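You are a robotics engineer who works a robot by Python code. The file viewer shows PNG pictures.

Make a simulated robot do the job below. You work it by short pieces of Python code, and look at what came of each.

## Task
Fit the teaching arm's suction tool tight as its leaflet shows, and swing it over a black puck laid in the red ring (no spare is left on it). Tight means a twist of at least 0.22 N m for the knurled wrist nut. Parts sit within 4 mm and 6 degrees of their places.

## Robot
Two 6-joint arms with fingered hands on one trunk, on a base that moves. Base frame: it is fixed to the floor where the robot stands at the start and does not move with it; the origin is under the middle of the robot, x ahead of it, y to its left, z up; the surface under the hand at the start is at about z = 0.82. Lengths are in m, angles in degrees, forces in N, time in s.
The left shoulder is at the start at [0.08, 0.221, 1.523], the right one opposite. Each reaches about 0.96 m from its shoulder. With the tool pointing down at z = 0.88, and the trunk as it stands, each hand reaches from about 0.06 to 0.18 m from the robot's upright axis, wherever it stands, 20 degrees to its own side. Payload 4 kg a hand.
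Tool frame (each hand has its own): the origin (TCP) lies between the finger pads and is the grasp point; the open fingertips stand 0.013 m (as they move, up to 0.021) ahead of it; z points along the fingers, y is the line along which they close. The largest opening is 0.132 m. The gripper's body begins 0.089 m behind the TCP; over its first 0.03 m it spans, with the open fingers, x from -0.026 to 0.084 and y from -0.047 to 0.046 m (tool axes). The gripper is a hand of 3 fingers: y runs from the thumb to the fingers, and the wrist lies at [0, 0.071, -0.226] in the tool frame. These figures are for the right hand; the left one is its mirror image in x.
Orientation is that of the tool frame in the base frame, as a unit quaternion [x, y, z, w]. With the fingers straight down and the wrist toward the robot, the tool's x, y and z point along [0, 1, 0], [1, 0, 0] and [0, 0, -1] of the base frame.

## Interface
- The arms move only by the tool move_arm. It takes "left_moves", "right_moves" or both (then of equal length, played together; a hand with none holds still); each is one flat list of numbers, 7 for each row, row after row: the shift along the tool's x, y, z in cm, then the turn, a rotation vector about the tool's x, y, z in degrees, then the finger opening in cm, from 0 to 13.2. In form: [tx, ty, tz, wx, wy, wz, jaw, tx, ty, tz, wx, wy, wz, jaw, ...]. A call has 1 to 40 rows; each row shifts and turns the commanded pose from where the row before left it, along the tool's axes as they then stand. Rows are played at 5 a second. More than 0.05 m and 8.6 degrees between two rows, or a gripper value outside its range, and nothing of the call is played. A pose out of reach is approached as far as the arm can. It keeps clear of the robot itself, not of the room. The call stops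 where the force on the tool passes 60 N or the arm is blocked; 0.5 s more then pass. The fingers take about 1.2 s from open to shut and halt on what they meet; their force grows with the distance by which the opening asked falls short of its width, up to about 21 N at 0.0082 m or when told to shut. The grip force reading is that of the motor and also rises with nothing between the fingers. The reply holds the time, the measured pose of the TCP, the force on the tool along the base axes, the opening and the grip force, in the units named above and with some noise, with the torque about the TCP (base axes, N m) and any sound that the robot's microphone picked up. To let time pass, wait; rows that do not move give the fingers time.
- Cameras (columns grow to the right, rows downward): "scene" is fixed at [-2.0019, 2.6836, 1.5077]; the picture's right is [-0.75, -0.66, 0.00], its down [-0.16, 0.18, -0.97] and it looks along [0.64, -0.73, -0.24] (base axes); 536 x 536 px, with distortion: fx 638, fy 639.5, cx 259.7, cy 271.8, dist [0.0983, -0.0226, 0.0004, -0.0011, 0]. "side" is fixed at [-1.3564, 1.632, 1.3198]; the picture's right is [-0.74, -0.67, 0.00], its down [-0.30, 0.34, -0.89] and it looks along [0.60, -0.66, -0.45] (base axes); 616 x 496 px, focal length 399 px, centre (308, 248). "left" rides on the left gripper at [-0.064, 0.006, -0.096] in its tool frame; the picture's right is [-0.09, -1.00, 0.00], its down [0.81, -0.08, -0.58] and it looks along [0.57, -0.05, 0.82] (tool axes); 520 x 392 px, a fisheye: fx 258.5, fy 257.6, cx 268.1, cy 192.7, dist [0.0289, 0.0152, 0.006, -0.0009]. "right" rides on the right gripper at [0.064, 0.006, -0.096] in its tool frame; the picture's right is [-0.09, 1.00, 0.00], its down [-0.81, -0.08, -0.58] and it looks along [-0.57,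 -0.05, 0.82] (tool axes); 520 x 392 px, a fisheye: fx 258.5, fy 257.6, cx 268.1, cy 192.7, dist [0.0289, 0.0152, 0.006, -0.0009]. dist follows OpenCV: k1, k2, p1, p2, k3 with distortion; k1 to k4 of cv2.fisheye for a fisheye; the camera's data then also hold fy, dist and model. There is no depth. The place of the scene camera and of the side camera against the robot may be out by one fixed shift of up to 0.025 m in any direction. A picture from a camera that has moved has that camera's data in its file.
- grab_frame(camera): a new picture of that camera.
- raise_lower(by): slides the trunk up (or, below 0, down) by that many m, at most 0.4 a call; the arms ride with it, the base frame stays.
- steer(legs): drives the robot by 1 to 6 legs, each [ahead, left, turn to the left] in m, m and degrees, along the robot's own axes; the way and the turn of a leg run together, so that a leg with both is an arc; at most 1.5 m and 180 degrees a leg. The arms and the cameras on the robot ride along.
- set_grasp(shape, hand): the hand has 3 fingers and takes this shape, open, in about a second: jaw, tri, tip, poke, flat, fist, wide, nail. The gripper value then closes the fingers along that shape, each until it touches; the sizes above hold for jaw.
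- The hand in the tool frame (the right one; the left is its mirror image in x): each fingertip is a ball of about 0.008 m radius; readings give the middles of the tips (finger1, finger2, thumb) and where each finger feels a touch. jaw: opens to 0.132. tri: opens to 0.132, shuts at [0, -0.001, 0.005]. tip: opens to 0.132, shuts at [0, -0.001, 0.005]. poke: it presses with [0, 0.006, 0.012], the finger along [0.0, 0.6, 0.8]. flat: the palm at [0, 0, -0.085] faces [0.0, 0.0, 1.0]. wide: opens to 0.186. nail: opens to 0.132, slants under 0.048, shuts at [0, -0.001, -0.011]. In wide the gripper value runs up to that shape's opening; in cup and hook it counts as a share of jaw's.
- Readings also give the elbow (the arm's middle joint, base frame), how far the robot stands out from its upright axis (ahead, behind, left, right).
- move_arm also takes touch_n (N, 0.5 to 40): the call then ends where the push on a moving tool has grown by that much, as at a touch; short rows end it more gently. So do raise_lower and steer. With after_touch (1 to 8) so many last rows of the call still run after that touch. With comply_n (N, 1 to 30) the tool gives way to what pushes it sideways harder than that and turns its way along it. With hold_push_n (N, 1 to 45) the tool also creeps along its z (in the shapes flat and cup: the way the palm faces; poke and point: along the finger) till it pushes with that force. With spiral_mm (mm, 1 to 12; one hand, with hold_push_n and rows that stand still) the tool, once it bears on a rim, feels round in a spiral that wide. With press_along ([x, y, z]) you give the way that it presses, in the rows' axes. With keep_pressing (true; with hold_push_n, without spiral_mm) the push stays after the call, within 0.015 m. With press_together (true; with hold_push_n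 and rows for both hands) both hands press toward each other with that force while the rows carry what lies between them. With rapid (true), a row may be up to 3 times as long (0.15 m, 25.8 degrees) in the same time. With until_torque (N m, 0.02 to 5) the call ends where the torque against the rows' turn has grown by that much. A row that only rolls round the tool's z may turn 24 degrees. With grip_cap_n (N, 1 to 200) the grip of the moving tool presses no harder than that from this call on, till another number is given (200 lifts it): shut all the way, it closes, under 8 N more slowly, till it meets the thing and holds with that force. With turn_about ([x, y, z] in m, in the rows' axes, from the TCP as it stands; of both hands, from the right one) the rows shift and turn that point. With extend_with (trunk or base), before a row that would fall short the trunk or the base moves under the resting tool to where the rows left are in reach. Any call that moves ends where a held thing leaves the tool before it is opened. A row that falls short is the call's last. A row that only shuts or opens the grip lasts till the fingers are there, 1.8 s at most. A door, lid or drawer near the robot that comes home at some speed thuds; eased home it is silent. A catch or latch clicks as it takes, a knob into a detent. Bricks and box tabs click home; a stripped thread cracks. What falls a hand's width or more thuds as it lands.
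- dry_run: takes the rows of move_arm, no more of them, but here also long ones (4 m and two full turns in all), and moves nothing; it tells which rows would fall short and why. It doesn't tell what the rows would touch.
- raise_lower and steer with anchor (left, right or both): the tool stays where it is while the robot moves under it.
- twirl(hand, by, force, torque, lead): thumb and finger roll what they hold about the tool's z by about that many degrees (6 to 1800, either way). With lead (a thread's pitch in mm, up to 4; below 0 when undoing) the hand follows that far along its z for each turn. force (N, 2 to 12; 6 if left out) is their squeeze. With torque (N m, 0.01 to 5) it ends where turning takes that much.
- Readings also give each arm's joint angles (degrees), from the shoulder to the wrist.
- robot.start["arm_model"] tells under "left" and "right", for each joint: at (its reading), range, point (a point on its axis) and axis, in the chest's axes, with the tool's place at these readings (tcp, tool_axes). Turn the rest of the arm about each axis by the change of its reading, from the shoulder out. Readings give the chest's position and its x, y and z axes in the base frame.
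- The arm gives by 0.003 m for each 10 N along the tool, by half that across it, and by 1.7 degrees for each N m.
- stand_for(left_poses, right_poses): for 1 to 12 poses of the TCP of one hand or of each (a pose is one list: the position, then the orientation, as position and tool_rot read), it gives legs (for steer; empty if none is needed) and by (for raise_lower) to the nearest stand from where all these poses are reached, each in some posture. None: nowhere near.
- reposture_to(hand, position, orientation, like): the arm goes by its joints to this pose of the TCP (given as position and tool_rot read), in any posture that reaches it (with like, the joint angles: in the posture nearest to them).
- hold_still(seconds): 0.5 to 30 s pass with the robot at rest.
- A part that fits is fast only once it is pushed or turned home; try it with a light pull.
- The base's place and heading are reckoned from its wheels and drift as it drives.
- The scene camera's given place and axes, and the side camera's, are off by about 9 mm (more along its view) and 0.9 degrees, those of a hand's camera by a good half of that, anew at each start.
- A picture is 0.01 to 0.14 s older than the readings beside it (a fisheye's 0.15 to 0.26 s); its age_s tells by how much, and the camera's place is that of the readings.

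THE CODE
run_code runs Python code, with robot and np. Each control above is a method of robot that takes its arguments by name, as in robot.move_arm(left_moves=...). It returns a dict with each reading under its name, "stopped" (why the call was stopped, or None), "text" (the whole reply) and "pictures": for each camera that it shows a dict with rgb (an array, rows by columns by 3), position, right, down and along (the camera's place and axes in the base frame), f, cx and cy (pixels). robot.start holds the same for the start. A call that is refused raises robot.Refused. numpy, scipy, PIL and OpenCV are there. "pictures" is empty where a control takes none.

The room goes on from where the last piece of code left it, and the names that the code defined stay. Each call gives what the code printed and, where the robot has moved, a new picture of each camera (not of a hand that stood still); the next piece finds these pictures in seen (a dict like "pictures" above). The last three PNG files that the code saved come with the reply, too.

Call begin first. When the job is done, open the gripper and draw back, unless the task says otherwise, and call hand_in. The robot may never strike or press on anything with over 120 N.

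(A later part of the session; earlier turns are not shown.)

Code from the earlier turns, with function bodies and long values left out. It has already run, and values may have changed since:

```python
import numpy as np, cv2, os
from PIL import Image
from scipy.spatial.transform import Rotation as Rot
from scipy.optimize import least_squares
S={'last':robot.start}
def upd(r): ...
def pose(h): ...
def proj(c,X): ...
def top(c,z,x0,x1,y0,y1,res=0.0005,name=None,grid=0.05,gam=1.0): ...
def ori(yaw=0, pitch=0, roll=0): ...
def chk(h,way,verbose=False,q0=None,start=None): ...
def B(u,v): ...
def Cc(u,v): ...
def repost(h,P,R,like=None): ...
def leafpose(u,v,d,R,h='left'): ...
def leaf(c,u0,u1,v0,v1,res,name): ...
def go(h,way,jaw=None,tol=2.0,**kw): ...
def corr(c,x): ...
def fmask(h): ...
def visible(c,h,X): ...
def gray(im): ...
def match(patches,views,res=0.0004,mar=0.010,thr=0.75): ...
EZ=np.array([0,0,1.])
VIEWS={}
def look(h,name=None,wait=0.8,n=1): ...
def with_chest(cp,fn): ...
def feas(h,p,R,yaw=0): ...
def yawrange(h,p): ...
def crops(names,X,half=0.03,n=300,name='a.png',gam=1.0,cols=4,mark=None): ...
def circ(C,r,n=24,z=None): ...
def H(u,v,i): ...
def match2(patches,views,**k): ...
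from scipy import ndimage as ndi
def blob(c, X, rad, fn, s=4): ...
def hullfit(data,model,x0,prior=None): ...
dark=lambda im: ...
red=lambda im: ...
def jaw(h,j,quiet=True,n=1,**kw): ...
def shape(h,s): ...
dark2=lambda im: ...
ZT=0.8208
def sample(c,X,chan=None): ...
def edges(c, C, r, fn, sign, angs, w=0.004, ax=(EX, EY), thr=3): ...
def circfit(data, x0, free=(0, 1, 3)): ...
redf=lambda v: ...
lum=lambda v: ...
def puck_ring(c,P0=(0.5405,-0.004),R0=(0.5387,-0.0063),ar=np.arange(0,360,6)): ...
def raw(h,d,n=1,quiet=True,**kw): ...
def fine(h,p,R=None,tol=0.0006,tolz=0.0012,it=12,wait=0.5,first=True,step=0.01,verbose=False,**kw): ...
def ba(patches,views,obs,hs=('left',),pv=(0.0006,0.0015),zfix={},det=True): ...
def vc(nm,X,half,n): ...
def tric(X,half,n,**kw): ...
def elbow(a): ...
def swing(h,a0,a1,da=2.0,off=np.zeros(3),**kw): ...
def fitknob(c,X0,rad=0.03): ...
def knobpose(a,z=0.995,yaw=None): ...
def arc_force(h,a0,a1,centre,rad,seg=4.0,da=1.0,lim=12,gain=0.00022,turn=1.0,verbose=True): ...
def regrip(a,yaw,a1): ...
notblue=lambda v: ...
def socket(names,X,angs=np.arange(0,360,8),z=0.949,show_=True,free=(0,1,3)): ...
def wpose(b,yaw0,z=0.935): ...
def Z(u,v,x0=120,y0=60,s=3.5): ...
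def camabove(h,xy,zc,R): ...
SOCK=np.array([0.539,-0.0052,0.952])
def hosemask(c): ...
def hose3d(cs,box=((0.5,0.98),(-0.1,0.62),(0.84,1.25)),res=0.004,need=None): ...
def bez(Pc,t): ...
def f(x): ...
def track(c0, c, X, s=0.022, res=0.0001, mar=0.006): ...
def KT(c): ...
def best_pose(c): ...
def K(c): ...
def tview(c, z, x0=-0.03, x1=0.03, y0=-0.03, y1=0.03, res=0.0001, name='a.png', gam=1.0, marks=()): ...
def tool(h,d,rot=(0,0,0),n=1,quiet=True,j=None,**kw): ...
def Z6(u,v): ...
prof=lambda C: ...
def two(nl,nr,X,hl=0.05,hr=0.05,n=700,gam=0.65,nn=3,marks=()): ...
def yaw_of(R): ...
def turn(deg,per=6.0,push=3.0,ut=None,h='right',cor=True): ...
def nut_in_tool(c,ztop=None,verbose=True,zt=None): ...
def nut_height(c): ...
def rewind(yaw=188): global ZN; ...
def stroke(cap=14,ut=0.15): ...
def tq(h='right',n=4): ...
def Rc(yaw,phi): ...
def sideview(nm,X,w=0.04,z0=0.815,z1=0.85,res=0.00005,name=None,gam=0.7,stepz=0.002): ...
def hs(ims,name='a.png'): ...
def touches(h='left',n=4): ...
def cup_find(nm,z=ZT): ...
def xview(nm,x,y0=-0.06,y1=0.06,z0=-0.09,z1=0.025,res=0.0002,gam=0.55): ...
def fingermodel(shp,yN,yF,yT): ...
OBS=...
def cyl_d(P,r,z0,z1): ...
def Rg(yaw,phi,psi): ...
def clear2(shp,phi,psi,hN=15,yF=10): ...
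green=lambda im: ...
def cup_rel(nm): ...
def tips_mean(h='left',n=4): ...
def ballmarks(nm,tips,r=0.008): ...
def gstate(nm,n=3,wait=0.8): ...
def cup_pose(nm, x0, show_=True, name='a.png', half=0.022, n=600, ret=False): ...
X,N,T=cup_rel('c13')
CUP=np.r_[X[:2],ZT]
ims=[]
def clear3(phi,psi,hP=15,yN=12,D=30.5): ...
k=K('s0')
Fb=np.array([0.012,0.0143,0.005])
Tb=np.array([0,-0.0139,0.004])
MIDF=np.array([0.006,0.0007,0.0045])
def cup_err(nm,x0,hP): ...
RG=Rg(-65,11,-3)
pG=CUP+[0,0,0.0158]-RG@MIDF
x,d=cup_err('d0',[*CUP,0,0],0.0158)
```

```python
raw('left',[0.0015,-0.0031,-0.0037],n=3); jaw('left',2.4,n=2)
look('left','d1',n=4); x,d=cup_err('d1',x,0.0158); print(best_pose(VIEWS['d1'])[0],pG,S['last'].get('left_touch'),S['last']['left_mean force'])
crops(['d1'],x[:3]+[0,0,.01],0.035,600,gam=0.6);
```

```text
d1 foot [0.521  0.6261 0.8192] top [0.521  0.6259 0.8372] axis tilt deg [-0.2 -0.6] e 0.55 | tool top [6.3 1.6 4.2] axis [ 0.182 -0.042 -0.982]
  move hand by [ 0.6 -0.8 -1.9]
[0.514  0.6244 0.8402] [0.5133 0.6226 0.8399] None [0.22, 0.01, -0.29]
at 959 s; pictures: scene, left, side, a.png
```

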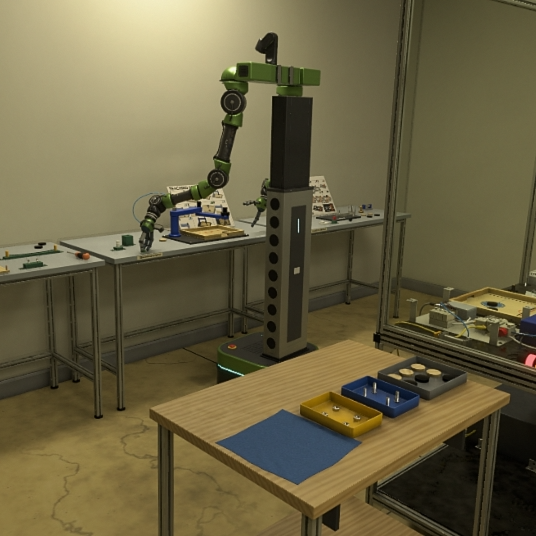

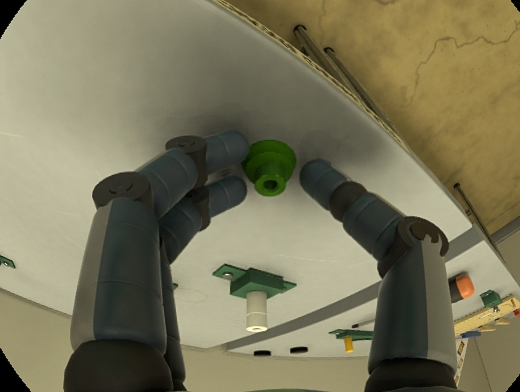

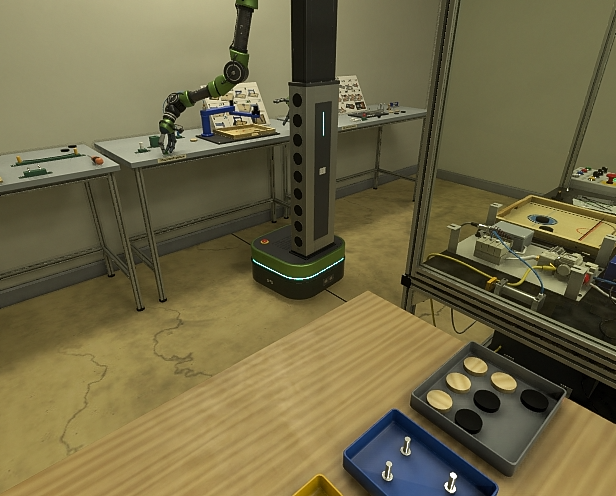

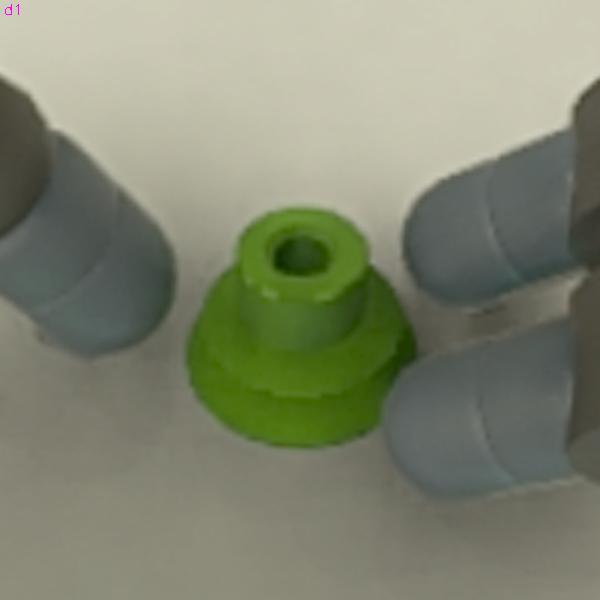

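```python
def axes_h():
    Rw=pose('left')[1]; yh=Rw[:,1].copy(); yh[2]=0; yh/=np.linalg.norm(yh); fw=np.array([-yh[1],yh[0],0]); fw*=np.sign(fw@Rw[:,0]); return fw,yh,Rw
def pinch_info(n=3,quiet=False):
    tp,tc=tips_mean(n=n); fw,yh,Rw=axes_h(); B=np.array([fw,yh,EZ])@Rw
    P=(tp-MIDF)@B.T*1000; Q=(tc-MIDF)@B.T*1000; r=S['last']
    print('open',r['left_opening'],'grip',r['left_grip_force'],'F',r.get('left_mean force'))
    for i,nm in enumerate('NFT'):
        d=Q[i]-P[i]; print(' ',nm,'ball',P[i].round(1),'touch',Q[i].round(1),'' if np.isnan(d[0]) else 'az %.0f el %.0f'%(np.degrees(np.arctan(d[0]/d[1])),np.degrees(np.arctan2(d[2],np.hypot(d[0],d[1])))))
    d=P[1]-P[2]; print('  line az %.0f el %.0f len %.1f'%(np.degrees(np.arctan(d[0]/d[1])),np.degrees(np.arctan2(d[2],np.hypot(d[0],d[1]))),np.linalg.norm(d)))
    return P,Q
fw,yh,Rw=axes_h(); raw('left',0.0013*yh+[0,0,-0.0004]); jaw('left',1.7,n=2); jaw('left',1.25,n=2)
pinch_info(); look('left','d2',n=4,wait=0); x=cup_pose('d2',x)
```

```text
open 0.0106 grip 0.5 F [-0.2, -0.38, 0.64]
  N ball [-17.1  13.2  -3.9] touch [nan nan nan] 
  F ball [ 6.2 13.  -0.1] touch [ 3.6  9.6 -6.4] az 37 el -56
  T ball [ -5.9 -14.8   0.3] touch [-3.4 -6.3  0.6] az 17 el 2
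  line az 24 el -1 len 30.4
d2 foot [0.5228 0.6251 0.8196] top [0.5226 0.625  0.8376] axis tilt deg [-0.6 -0.3] e 0.84 | tool top [6.3 1.1 4. ] axis [ 0.178 -0.05  -0.983]
at 963 s; pictures: scene, left, side, a.png
```

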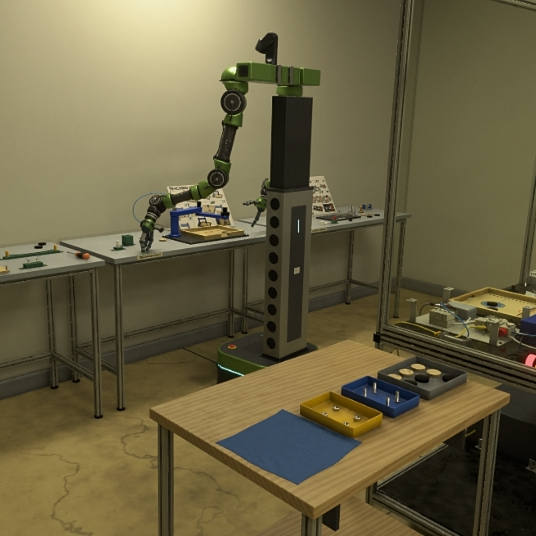

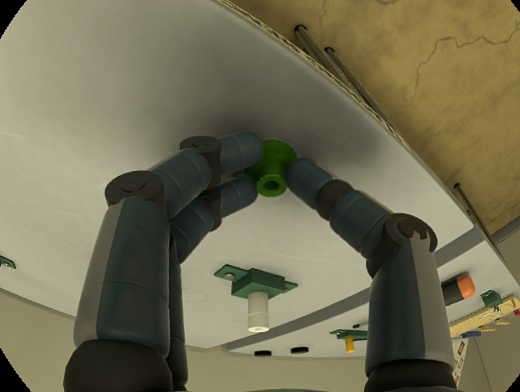

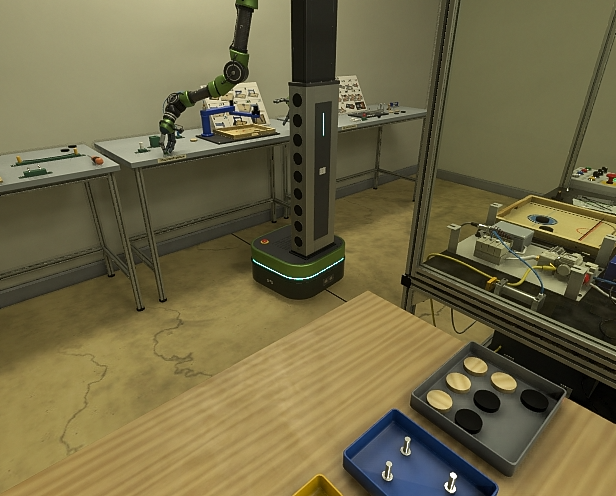

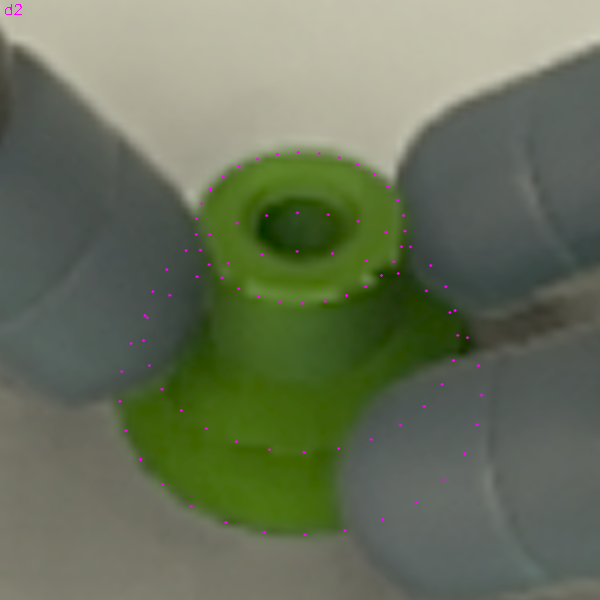

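```python
jaw('left',2.4,n=2); jaw('left',3.0,n=2)
raw('left',[0,0,0.008],n=2)
look('left','d3',n=4); x=cup_pose('d3',x,show_=False); CUP=np.r_[x[:2],ZT]
RG=Rg(-65,22,-6.5); print(RG@(Fb-Tb), (RG@(np.array([-0.012,0.013,0.005])-MIDF)))
pG=CUP+[0,0,0.017]-RG@MIDF
go('left',(pG+[0,0,0.007],RG),step=0.008,quiet=True,ang=4)
look('left','d4',n=4); x,d=cup_err('d4',x,0.017)
raw('left',[d[0],d[1],0],n=2); jaw('left',2.4,n=2)
r=raw('left',[0,0,-0.010],n=20,touch_n=1.5,quiet=False)
pinch_info(n=2); look('left','d5',n=4,wait=0); x,d=cup_err('d5',x,0.017); print(best_pose(VIEWS['d5'])[0],pG)
crops(['d5'],x[:3]+[0,0,.01],0.035,600,gam=0.6);
```

```text
d3 foot [0.5215 0.625  0.8191] top [0.5212 0.6247 0.8371] axis tilt deg [-0.7 -0.8] e 0.27 | tool top [ 5.3  1.9 11.1] axis [ 0.171 -0.044 -0.984]
[ 0.0224 -0.0209  0.0004] [-0.0101 -0.0173 -0.0086]
d4 foot [0.5214 0.6252 0.8196] top [0.5213 0.6251 0.8376] axis tilt deg [-0.5 -0.4] e 0.19 | tool top [ 4.1  0.3 11.1] axis [ 0.368 -0.105 -0.924]
  move hand by [ 0.2  1.4 -7.7]
t=974.4 stopped=stopped in row 14 (left hand): the force on the tool changed by as much as was asked; the commanded pose now lies on the row's line, as far along as the tool got
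 left p=[0.5157, 0.622, 0.8415] q=[0.959, 0.201, 0.178, -0.094] F=[0.4, 0.6, 1.7] T=[-0.04, -0.02, -0.02] open=0.0243 grip=0.1 J=[35.6, -0.5, 0.0, 70.2, -55.2, -52.1, -64.8]
 extra: {'left_touch': [[-0.016, 0.0183, 0.0141], None, None], "left joints allow a turn about the tool's z of": [60.0, -280.0], 'stopped in row 14 (left hand)': "the force on the tool changed by as much as was asked; the commanded pose now lies on the row's line, as far along as the tool got"}
open 0.0247 grip 0.1 F [0.25, 0.37, 0.78]
  N ball [-16.7  18.2  -8.6] touch [-16.4  16.  -18.8] az -6 el -78
  F ball [ 5.8 18.9  0. ] touch [nan nan nan] 
  T ball [ -5.5 -21.8   0.3] touch [nan nan nan] 
  line az 16 el -0 len 42.3
d5 foot [0.522  0.6251 0.8193] top [0.5218 0.6249 0.8373] axis tilt deg [-0.5 -0.7] e 0.42 | tool top [5.3 0.3 6.4] axis [ 0.367 -0.101 -0.925]
  move hand by [-0.2  0.6 -3. ]
[0.5152 0.6217 0.8412] [0.5147 0.6224 0.8398]
at 975 s; pictures: scene, left, side, a.png
```

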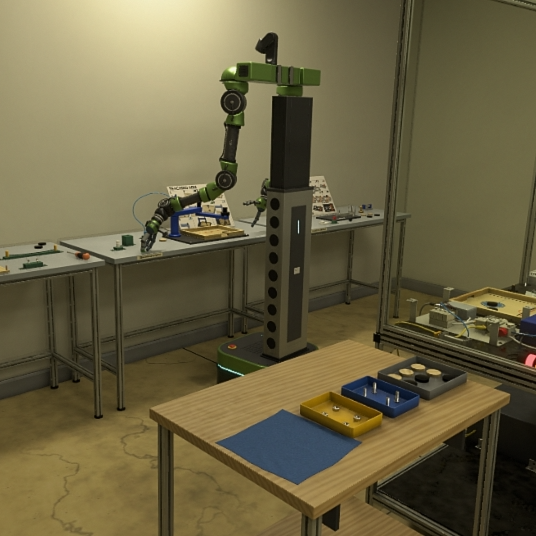

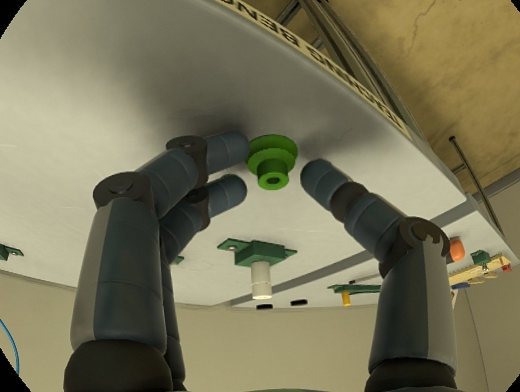

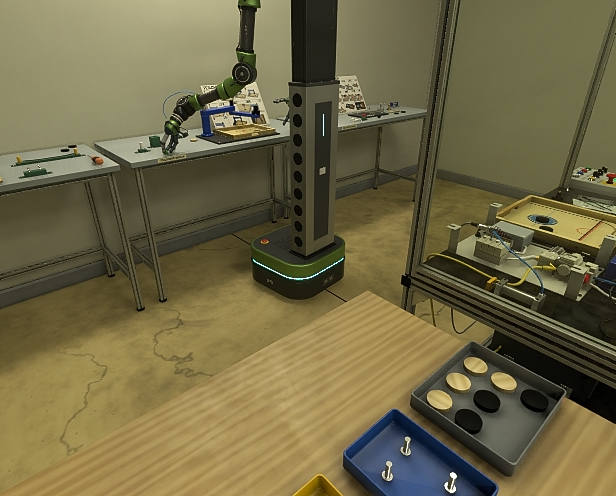

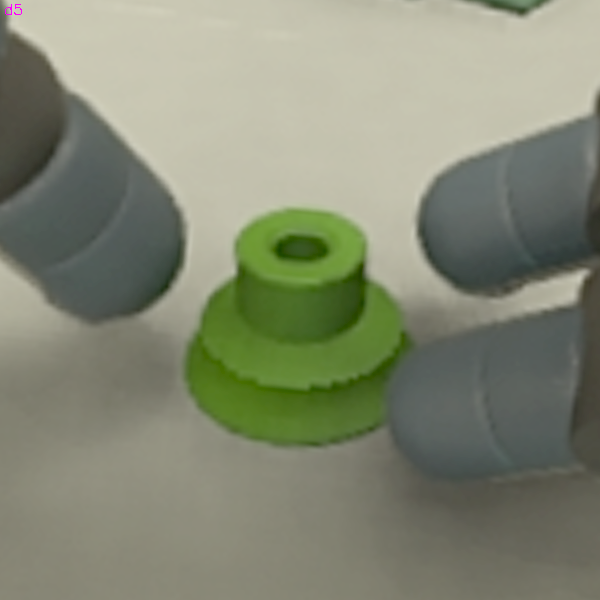

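```python
raw('left',[0,0,0.0006]); fw,yh,Rw=axes_h(); jaw('left',1.7,n=2)
raw('left',[0,0,-0.0028],n=3); pinch_info(n=2); look('left','d6',n=4,wait=0); x,d=cup_err('d6',x,0.0177)
jaw('left',1.2,n=2); pinch_info(n=2); look('left','d7',n=4,wait=0); x=cup_pose('d7',x,show_=False)
crops(['d6','d7'],x[:3]+[0,0,.01],0.03,600,gam=0.6);
```

```text
t=977.5 stopped=stopped in row 2 (left hand): the held thing left the tool; the commanded pose is now the measured one
 left p=[0.5158, 0.6205, 0.8421] q=[0.959, 0.201, 0.178, -0.094] F=[-0.1, 0.8, 0.8] T=[0.02, 0.02, 0.0] open=0.0168 grip=0.0 J=[35.4, -0.5, 0.0, 70.1, -55.3, -52.2, -64.6]
 extra: {'left_mean force': [0.0, -0.1, 0.9], 'right_mean force': [-0.16, 0.14, -0.11], "left joints allow a turn about the tool's z of": [50.0, -280.0], 'stopped in row 2 (left hand)': 'the held thing left the tool; the commanded pose is now the measured one'}
open 0.0166 grip 0.0 F [-0.54, -0.45, 5.24]
  N ball [-17.   13.5  -9.3] touch [-16.7  11.4 -17.9] az -10 el -77
  F ball [ 5.9 15.8  0.5] touch [nan nan nan] 
  T ball [ -5.7 -18.4  -0.2] touch [nan nan nan] 
  line az 19 el 1 len 36.2
d6 foot [0.5221 0.6233 0.8201] top [0.5219 0.6232 0.8381] axis tilt deg [-0.6 -0.3] e 0.68 | tool top [5.2 0.5 5.4] axis [ 0.366 -0.108 -0.924]
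  move hand by [-0.5  0.1 -1.5]
open 0.0137 grip 4.6 F [0.24, -1.12, 3.76]
  N ball [-16.8  10.7  -7.4] touch [-14.7   7.6 -16.3] az -35 el -68
  F ball [ 5.9 12.3  0. ] touch [1.7 6.3 0.7] az 36 el 5
  T ball [ -6.2 -14.4   0.5] touch [-2.5 -7.8 -0.1] az 29 el -5
  line az 24 el -1 len 29.3
d7 foot [0.5229 0.6245 0.8198] top [0.5229 0.6236 0.8378] axis tilt deg [ 0.2 -2.9] e 1.02 | tool top [6.2 0.5 3.7] axis [ 0.362 -0.061 -0.93 ]
at 982 s; pictures: scene, left, side, a.png
```

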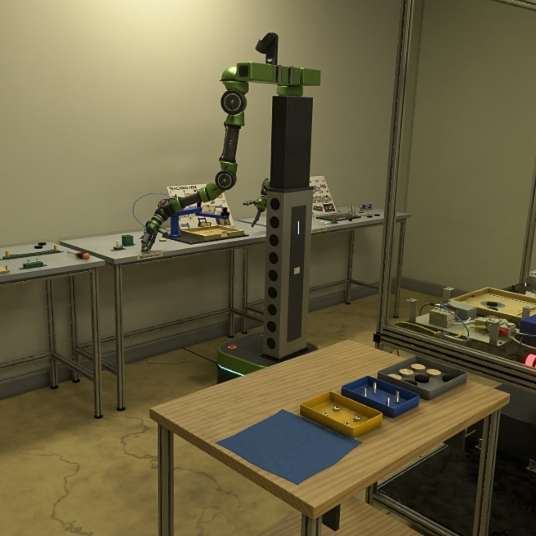

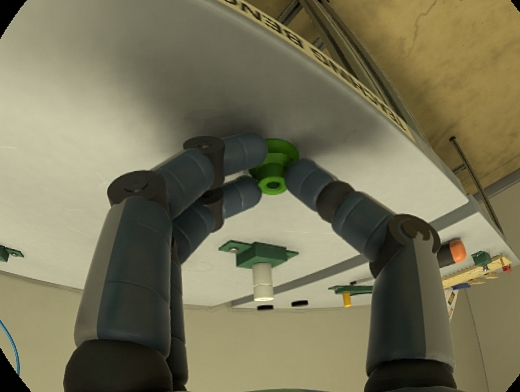

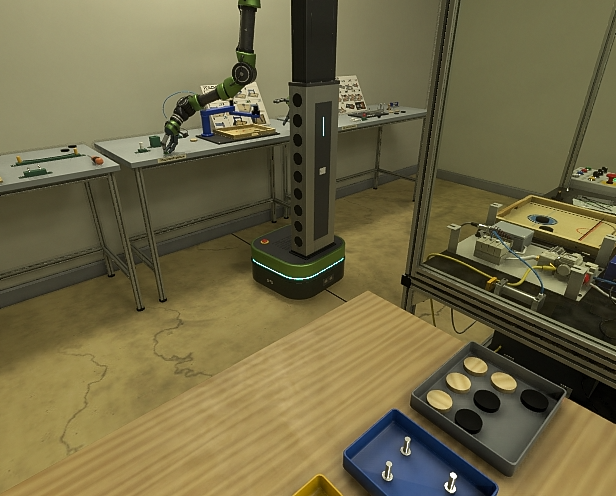

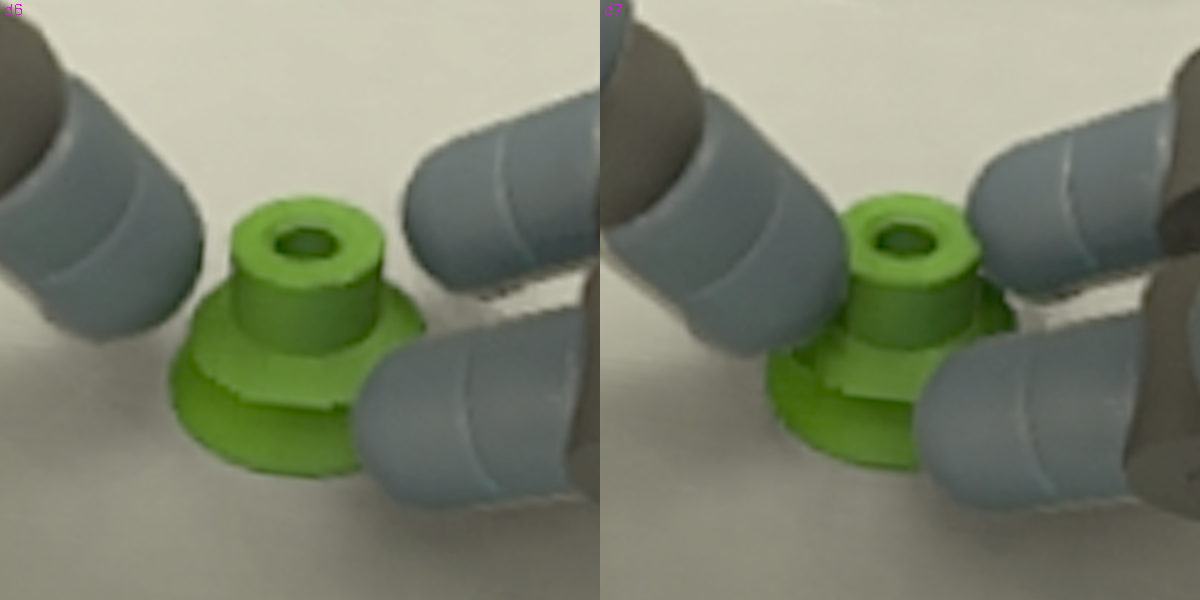

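```python
def occl(nm,P,tips,marg=0.0012):
    # True where world points P are hidden by (or close to) the left hand's distal links
    p,R=best_pose(VIEWS[nm]); c=K(nm)['position']; out=np.zeros(len(P),bool); D=P-c; L=np.linalg.norm(D,axis=1); D=D/L[:,None]
    for i,t in enumerate(tips):
        d=np.array([0,0.74,-0.67]) if i<2 else np.array([0,-0.62,-0.78]); r=0.0078 if i<2 else 0.0095
        for s in np.arange(0,0.03,0.003):
            C=p+R@(np.array(t)+s*d)-c; al=D@C; perp=np.sqrt(np.maximum(C@C-al**2,0)); out|=(perp<r+marg)&(al<L+0.004)
    return out
def cup_pose(nm,x0,show_=True,name='a.png',half=0.022,n=600,ret=False,quiet=False,top_arc=True):
    c=K(nm); x=np.array(x0,float); tips=VIEWS[nm].get('tips',S['last']['left_fingertips'])
    frame=lambda x:Rot.from_rotvec([x[3],x[4],0]).as_matrix()
    a=c['position']-x[:3]; az=np.degrees(np.arctan2(a[1],a[0]))
    def ring(x,h,r,angs):
        t=np.radians(az+np.array(angs)); return x[:3]+np.c_[r*np.cos(t),r*np.sin(t),np.full(len(t),h)]@frame(x).T
    im=c['rgb'].astype(np.float32); G=(im[...,1]-im[...,2])/(im[...,1]+15)*100; Lm=im[...,1]; G=ndi.gaussian_filter(G,0.6); Lm=ndi.gaussian_filter(Lm,0.6)
    specs=[(0.0003,0.014,np.arange(-110,111,5),G,-1),(0.018,0.0073,np.arange(-50,51,10),Lm,-1),(0.0072,0.0117,np.arange(-60,61,8),Lm,-1),(0.0172,0.00285,np.arange(0,360,20),Lm,1)]
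    if top_arc: specs.append((0.018,0.0073,np.arange(120,241,10),G,-1))
    for it in range(5):
        data=[]
        for h,r,an,I,sg in specs:
            an=an[~occl(nm,ring(x,h,r,an),tips)]
            if len(an)==0: continue
            u=proj(c,ring(x,h,r,an)); t=proj(c,ring(x,h,r,an+1))-u; nrm=np.c_[t[:,1],-t[:,0]]; nrm/=np.linalg.norm(nrm,axis=1,keepdims=True)
            o=proj(c,ring(x,h,r*1.05,an))-u; nrm*=np.sign((nrm*o).sum(1))[:,None]
            w=(5 if it==0 else 3 if it==1 else 2) if r>0.004 else 2; s=np.arange(-w,w+.01,0.1); P=u[:,None]+s[None,:,None]*nrm[:,None]
            v=ndi.map_coordinates(I,[P[...,1],P[...,0]],order=3); g=np.gradient(v,axis=1)*sg; k=g.argmax(1)
            if r>0.004 or it>1: data.append((h,r,an,u+s[k][:,None]*nrm,nrm))
        def f(y): return np.concatenate([((proj(c,ring(y,h,r,an))-q)*nr).sum(1) for h,r,an,q,nr in data])
        s_=least_squares(f,x,loss='cauchy',f_scale=0.35,x_scale=[.001]*3+[.03]*2); x=s_.x
    e=np.median(np.abs(f(x))); ax=frame(x)[:,2]; top_=x[:3]+0.018*ax; p,R=best_pose(VIEWS[nm]); fw,yh,_=axes_h()
    rel=top_-(p+R@MIDF)
    if not quiet: print(nm,'top',top_.round(4),'tilt fw %.1f side %.1f'%(np.degrees(ax@fw),np.degrees(ax@yh)),'e %.2f'%e,'| top rel. pinch fw/side/up',(np.array([rel@fw,rel@yh,rel[2]])*1000).round(1),'axis tool',(R.T@ax).round(3))
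    marks=[ring(x,h,r,np.arange(0,360,12)) for h,r in((0.0003,0.014),(0.018,0.0073),(0.0072,0.0117),(0.0172,0.00285))]
    img=crops([nm],x[:3]+0.010*ax,half,n,name if show_ else None,gam=0.6,mark=marks)
    return (x,img) if ret else x
def lk(nm,n=4,wait=0.8):
    look('left',nm,n=n,wait=wait); VIEWS[nm]['tips']=S['last']['left_fingertips']
VIEWS['d7']['tips']=S['last']['left_fingertips']
x7,i0=cup_pose('d7',x,show_=False,n=350,ret=True)
raw('left',[0,0,0.005],n=3); pinch_info(n=1); lk('d8',wait=0); x8,i1=cup_pose('d8',x7+[0,0,0.0035,0,0],show_=False,n=350,ret=True)
upd(robot.hold_still(seconds=8)); pinch_info(n=1); lk('d9',wait=0); x9,i2=cup_pose('d9',x8,show_=False,n=350,ret=True)
upd(robot.hold_still(seconds=10)); pinch_info(n=1); lk('d10',wait=0); x10,i3=cup_pose('d10',x9,show_=False,n=350,ret=True)
hs([i0,i1,i2,i3],'a.png')
```

```text
d7 top [0.5227 0.6237 0.8379] tilt fw -1.8 side 2.2 e 0.11 | top rel. pinch fw/side/up [-0.3 -0.3  1. ] axis tool [ 0.35  -0.07  -0.934]
open 0.0115 grip 1.3 F [0.22, -0.07, 0.04]
  N ball [-16.3  11.3  -8.8] touch [nan nan nan] 
  F ball [ 5.1 11.7  1. ] touch [ 2.9  6.3 -1.3] az 23 el -22
  T ball [ -6.5 -14.8   0.3] touch [-2.2 -7.5 -1.1] az 31 el -9
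  line az 24 el 1 len 28.9
d8 top [0.5214 0.6226 0.841 ] tilt fw 0.1 side 2.9 e 0.13 | top rel. pinch fw/side/up [-0.3 -0.3 -0.2] axis tool [ 0.381 -0.058 -0.923]
open 0.0108 grip 0.8 F [0.14, 0.09, 0.0]
  N ball [-16.5  10.   -8.7] touch [nan nan nan] 
  F ball [ 5.1 11.7  1. ] touch [ 1.8  6.  -1.3] az 31 el -19
  T ball [ -6.5 -14.8   0.3] touch [-2.2 -8.7 -0.7] az 35 el -8
  line az 24 el 1 len 28.9
d9 top [0.5214 0.6225 0.8407] tilt fw -0.8 side 2.4 e 0.18 | top rel. pinch fw/side/up [-0.3 -0.2 -0.4] axis tool [ 0.366 -0.067 -0.928]
open 0.0108 grip 0.1 F [-0.03, 0.54, 0.14]
  N ball [-16.5  10.   -8.7] touch [nan nan nan] 
  F ball [ 5.1 11.7  1. ] touch [ 2.3  6.4 -1.1] az 28 el -19
  T ball [ -6.5 -14.8   0.3] touch [-2.4 -7.6 -0.6] az 30 el -7
  line az 24 el 1 len 28.9
d10 top [0.5215 0.6226 0.8407] tilt fw -0.9 side 2.5 e 0.22 | top rel. pinch fw/side/up [-0.1 -0.3 -0.5] axis tool [ 0.365 -0.066 -0.929]
at 1003 s; pictures: scene, left, side, a.png
```

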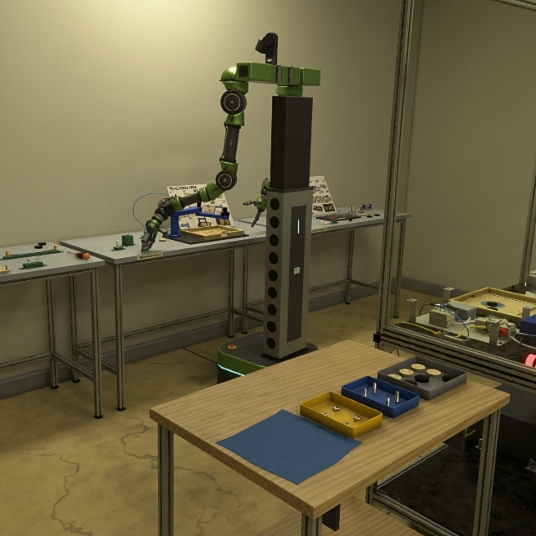

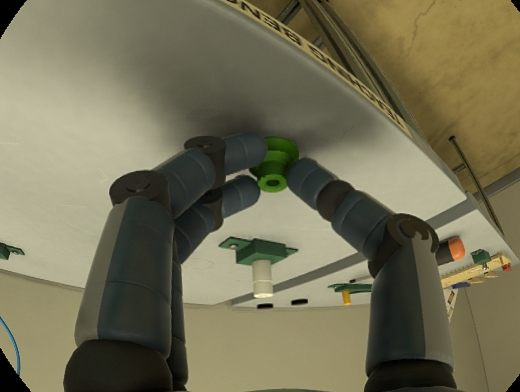

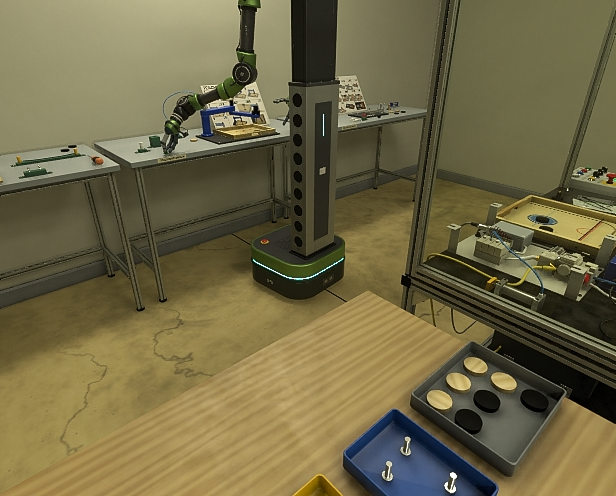

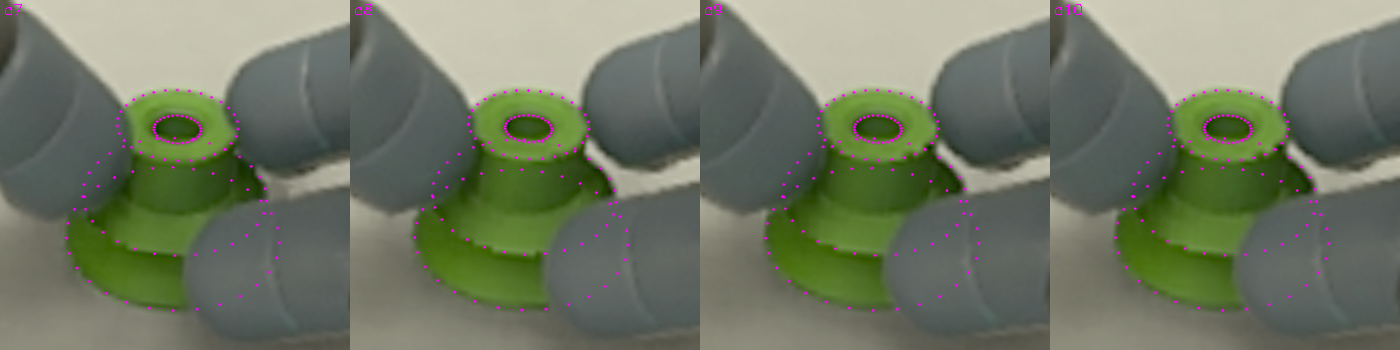

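```python
raw('left',[0,0,-0.0022],n=3); jaw('left',1.7,n=2); jaw('left',2.8,n=2); raw('left',[0,0,0.008],n=2)
lk('e0'); x=cup_pose('e0',x10-[0,0,.002,0,0],show_=False); CUP=np.r_[x[:2],ZT]
RG=Rg(-65,13,-3.5); pG=CUP+[0,0,0.016]-RG@MIDF
go('left',(pG+[0,0,0.005],RG),step=0.008,quiet=True,ang=4)
lk('e1'); x,d=cup_err('e1',x,0.0168)
raw('left',d+[0,0,0.001],n=3); jaw('left',2.2,n=2)
lk('e2'); x,d=cup_err('e2',x,0.0168)
WALL=np.array([0.4815,0.005,0.853])
RW=Rg(-94,13,-3.5); RB=Rg(-94,23,-7)
way=[(np.array([0.49,0.50,0.89]),Rg(-80,13,-3.5)),(np.array([0.47,0.30,0.895]),RW),(np.array([0.47,0.1,0.895]),RW),(WALL+[0,0,0.016]-RW@MIDF,RW),(WALL+[0,0,0.016]-RB@MIDF,RB),(np.r_[SOCK[:2],0.890]-RB@MIDF,RB)]
for w in chk('left',way): print(w)
```

```text
e0 top [0.5212 0.6243 0.8377] tilt fw 0.1 side 0.3 e 0.11 | top rel. pinch fw/side/up [ 0.1 -0.3 -8.4] axis tool [ 0.379 -0.103 -0.919]
e1 top [0.5217 0.6236 0.8382] tilt fw -0.4 side -0.4 e 0.20 | top rel. pinch fw/side/up [-0.2 -0.2 -4. ] axis tool [ 0.218 -0.072 -0.973]
  move hand by [-0.2  0.1 -5.2]
e2 top [0.5217 0.6236 0.8391] tilt fw -1.4 side 0.1 e 0.20 | top rel. pinch fw/side/up [ 0.8 -0.2  0.4] axis tool [ 0.201 -0.062 -0.978]
  move hand by [ 0.7  0.5 -0.8]
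([22.1, -13.5, 0.0, 94.1, -44.6, -65.0, -83.9], 0)
([-20.8, -20.6, 0.0, 100.5, -45.3, -84.8, -62.7], 0)
([-52.4, -2.1, 0.0, 84.1, -37.8, -107.2, -40.6], 0)
([-59.5, 12.5, 0.0, 62.3, -33.4, -105.4, -30.4], 0)
([-64.5, 12.0, 0.0, 59.5, -39.7, -105.1, -21.2], 0)
([-58.3, 17.4, 0.0, 55.6, -42.9, -102.3, -26.8], 0)
at 1012 s; pictures: scene, left, side
```

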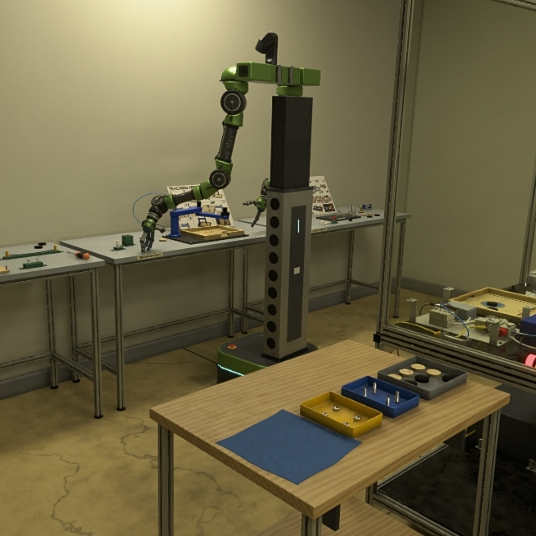

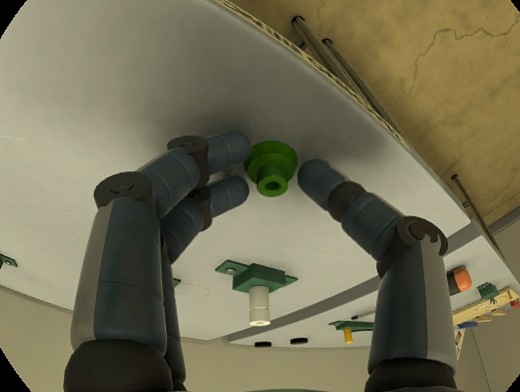

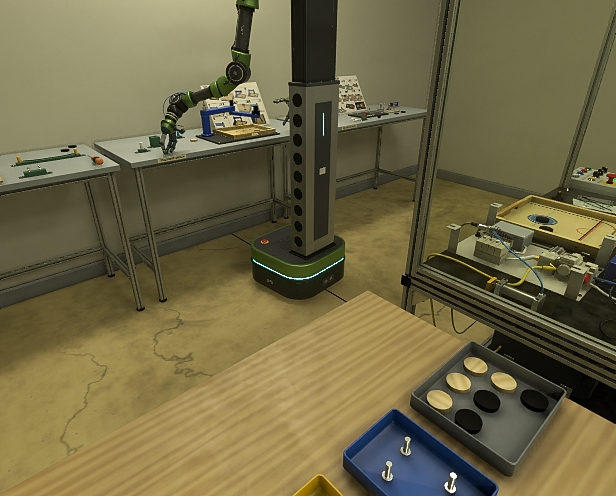

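```python
jaw('right',1.0,n=3)
RV2=ori(112,65); PV2=np.array([0.602,-0.097,0.897])
print(chk('right',[(np.array([0.55,-0.13,0.93]),ori(100,65)),(PV2,RV2)]))
go('right',[(np.array([0.55,-0.13,0.93]),ori(100,65)),(PV2,RV2)],step=0.02)
look('right','rb0',n=8,wait=1.5); print(K('rb0')['position'])
sideview('rb0',np.r_[SOCK[:2],0.9],w=0.07,z0=0.835,z1=0.935,res=0.00012,name='a.png',stepz=0.005);
```

```text
[([23.1, 8.7, 0.0, 67.6, 20.8, -90.6, -125.3], 0), ([14.4, 27.6, 0.0, 32.9, 20.5, -76.9, -133.8], 0)]
t=1017.6 stopped=None
 right p=[0.6035, -0.0953, 0.8932] q=[-0.161, 0.829, 0.526, -0.101] F=[-0.4, -0.5, 0.2] T=[0.0, 0.04, -0.04] open=0.0085 grip=0.0 J=[14.3, 25.9, 0.0, 35.8, 20.4, -77.5, -133.4]
 extra: {"right joints allow a turn about the tool's z of": [10.0, -30.0]}
[ 0.5715 -0.2006  0.9345]
at 1019 s; pictures: scene, right, side, a.png
```

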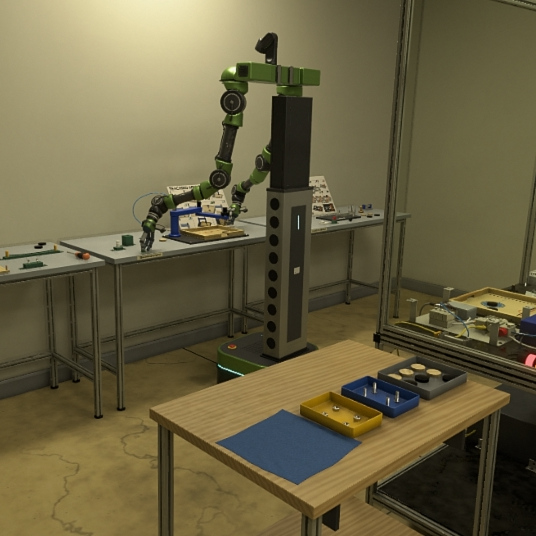

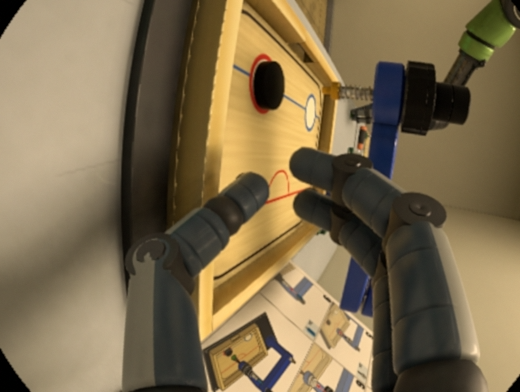

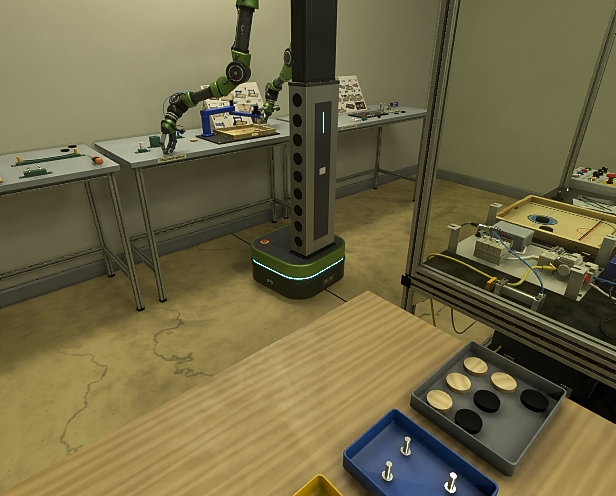

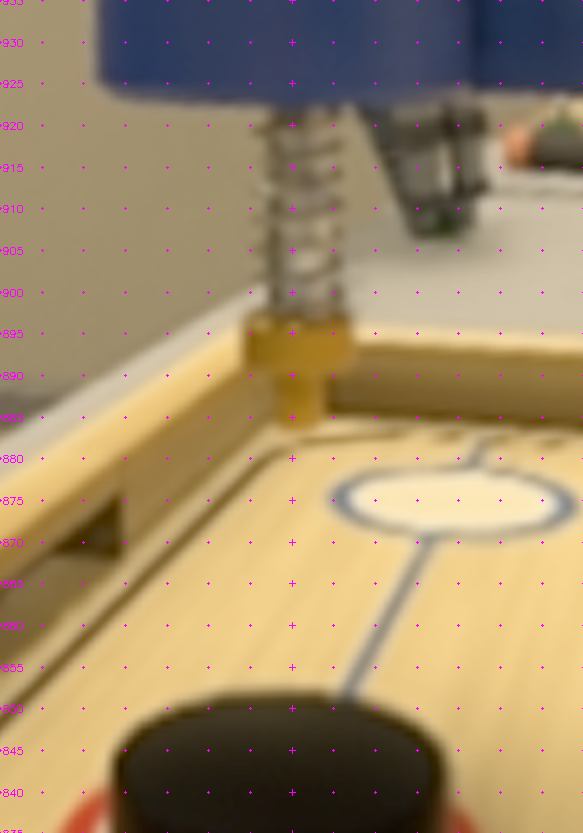

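```python
raw('left',[0.0004,0.0002,-0.0007]); jaw('left',1.6,n=2); jaw('left',1.15,n=2)
pinch_info(n=2); lk('e3',wait=0); x3,i0=cup_pose('e3',x,show_=False,n=450,ret=True)
raw('left',[0,0,0.005],n=3); pinch_info(n=2); lk('e4',wait=0); x4,i1=cup_pose('e4',x3+[0,0,0.0045,0,0],show_=False,n=450,ret=True)
upd(robot.hold_still(seconds=8)); pinch_info(n=1); lk('e5',wait=0); x5,i2=cup_pose('e5',x4,show_=False,n=450,ret=True)
hs([i0,i1,i2],'a.png')
```

```text
open 0.0102 grip 0.9 F [0.24, 0.27, 1.0]
  N ball [-17.6  11.3  -4.5] touch [nan nan nan] 
  F ball [ 4.9 13.4 -0.2] touch [2.5 6.2 0.1] az 18 el 3
  T ball [ -5.6 -14.1  -0.4] touch [-3.  -6.4  0.7] az 19 el 8
  line az 21 el 0 len 29.4
e3 top [0.5222 0.6237 0.8384] tilt fw -0.9 side -0.0 e 0.19 | top rel. pinch fw/side/up [ 1.4 -0.2 -0.4] axis tool [ 0.21  -0.065 -0.976]
open 0.011 grip 1.0 F [-0.45, 0.04, 0.33]
  N ball [-17.6  11.4  -5.5] touch [nan nan nan] 
  F ball [ 4.9 13.4 -0.2] touch [ 2.1  6.4 -1. ] az 22 el -5
  T ball [ -6.  -14.7  -0.2] touch [-2.3 -7.7 -0.6] az 27 el -3
  line az 21 el 0 len 30.2
e4 top [0.5207 0.6249 0.842 ] tilt fw -0.6 side -0.9 e 0.19 | top rel. pinch fw/side/up [ 0.7 -0.5 -0.4] axis tool [ 0.214 -0.078 -0.974]
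open 0.011 grip 0.0 F [0.13, 0.01, 0.22]
  N ball [-17.6  11.4  -5.5] touch [nan nan nan] 
  F ball [ 4.9 13.4 -0.2] touch [ 1.5  6.5 -0.1] az 26 el 1
  T ball [ -6.  -14.7  -0.2] touch [-2.7 -8.  -0.3] az 26 el -1
  line az 21 el 0 len 30.2
e5 top [0.5208 0.625  0.8418] tilt fw -0.5 side -0.6 e 0.17 | top rel. pinch fw/side/up [ 0.8 -0.5 -0.6] axis tool [ 0.215 -0.073 -0.974]
at 1033 s; pictures: scene, left, side, a.png
```

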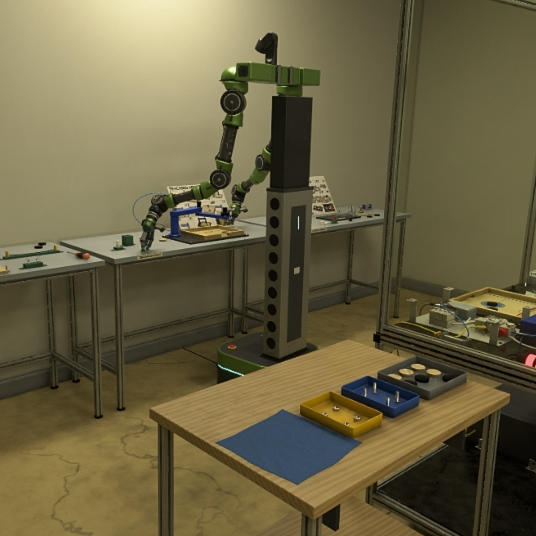

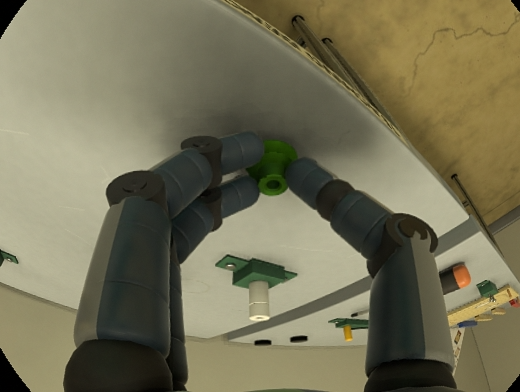

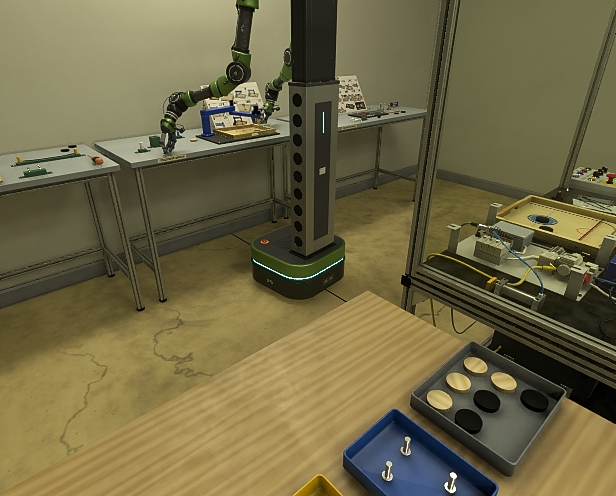

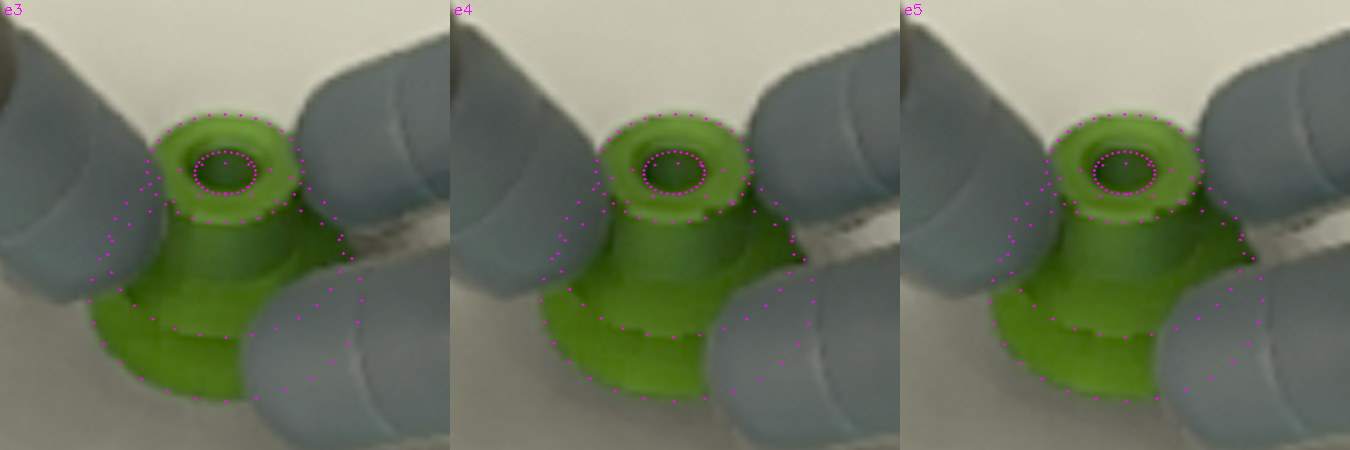

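```python
jaw('left',0.83,n=3); pinch_info(n=2); lk('e6',wait=0); x6,i0=cup_pose('e6',x5,show_=False,n=450,ret=True)
upd(robot.hold_still(seconds=5)); pinch_info(n=1); lk('e7',wait=0); x7,i1=cup_pose('e7',x6,show_=False,n=450,ret=True)
upd(robot.hold_still(seconds=5)); pinch_info(n=1); lk('e8',wait=0); x8,i2=cup_pose('e8',x7,show_=False,n=450,ret=True)
hs([i0,i1,i2],'a.png')
```

```text
open 0.009 grip 1.8 F [-0.04, -0.24, 1.09]
  N ball [-17.3   9.6  -3.7] touch [nan nan nan] 
  F ball [ 5.8 11.2  0.2] touch [ 2.9  6.2 -3.6] az 30 el -33
  T ball [ -6.1 -13.8  -0.3] touch [-2.9 -6.9 -1.4] az 25 el -8
  line az 25 el 1 len 27.8
e6 top [0.5214 0.6234 0.8398] tilt fw 6.3 side 8.3 e 0.24 | top rel. pinch fw/side/up [ 0.8  0.4 -2.4] axis tool [ 0.33   0.082 -0.94 ]
open 0.0098 grip 3.1 F [-0.24, -0.21, 1.18]
  N ball [-18.    9.2  -3.5] touch [nan nan nan] 
  F ball [ 5.8 11.2  0.2] touch [ 2.2  6.6 -3.9] az 38 el -35
  T ball [ -6.5 -12.4   0.4] touch [-3.5 -5.4 -0.9] az 23 el -10
  line az 28 el -0 len 26.7
e7 top [0.5215 0.6232 0.8397] tilt fw 5.1 side 9.3 e 0.30 | top rel. pinch fw/side/up [ 0.7  0.5 -2.3] axis tool [ 0.311  0.102 -0.945]
open 0.0087 grip 1.1 F [0.04, 0.1, 0.88]
  N ball [-16.9  10.4  -5. ] touch [nan nan nan] 
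  F ball [ 5.8 11.2  0.2] touch [ 3.   6.1 -3.4] az 29 el -32
  T ball [ -6.5 -13.9   0.4] touch [-2.6 -6.3 -1.2] az 27 el -11
  line az 26 el -0 len 28.0
e8 top [0.5212 0.6236 0.8397] tilt fw 5.2 side 8.0 e 0.22 | top rel. pinch fw/side/up [ 0.6  0.1 -2.4] axis tool [ 0.313  0.078 -0.946]
at 1046 s; pictures: scene, side, a.png
```

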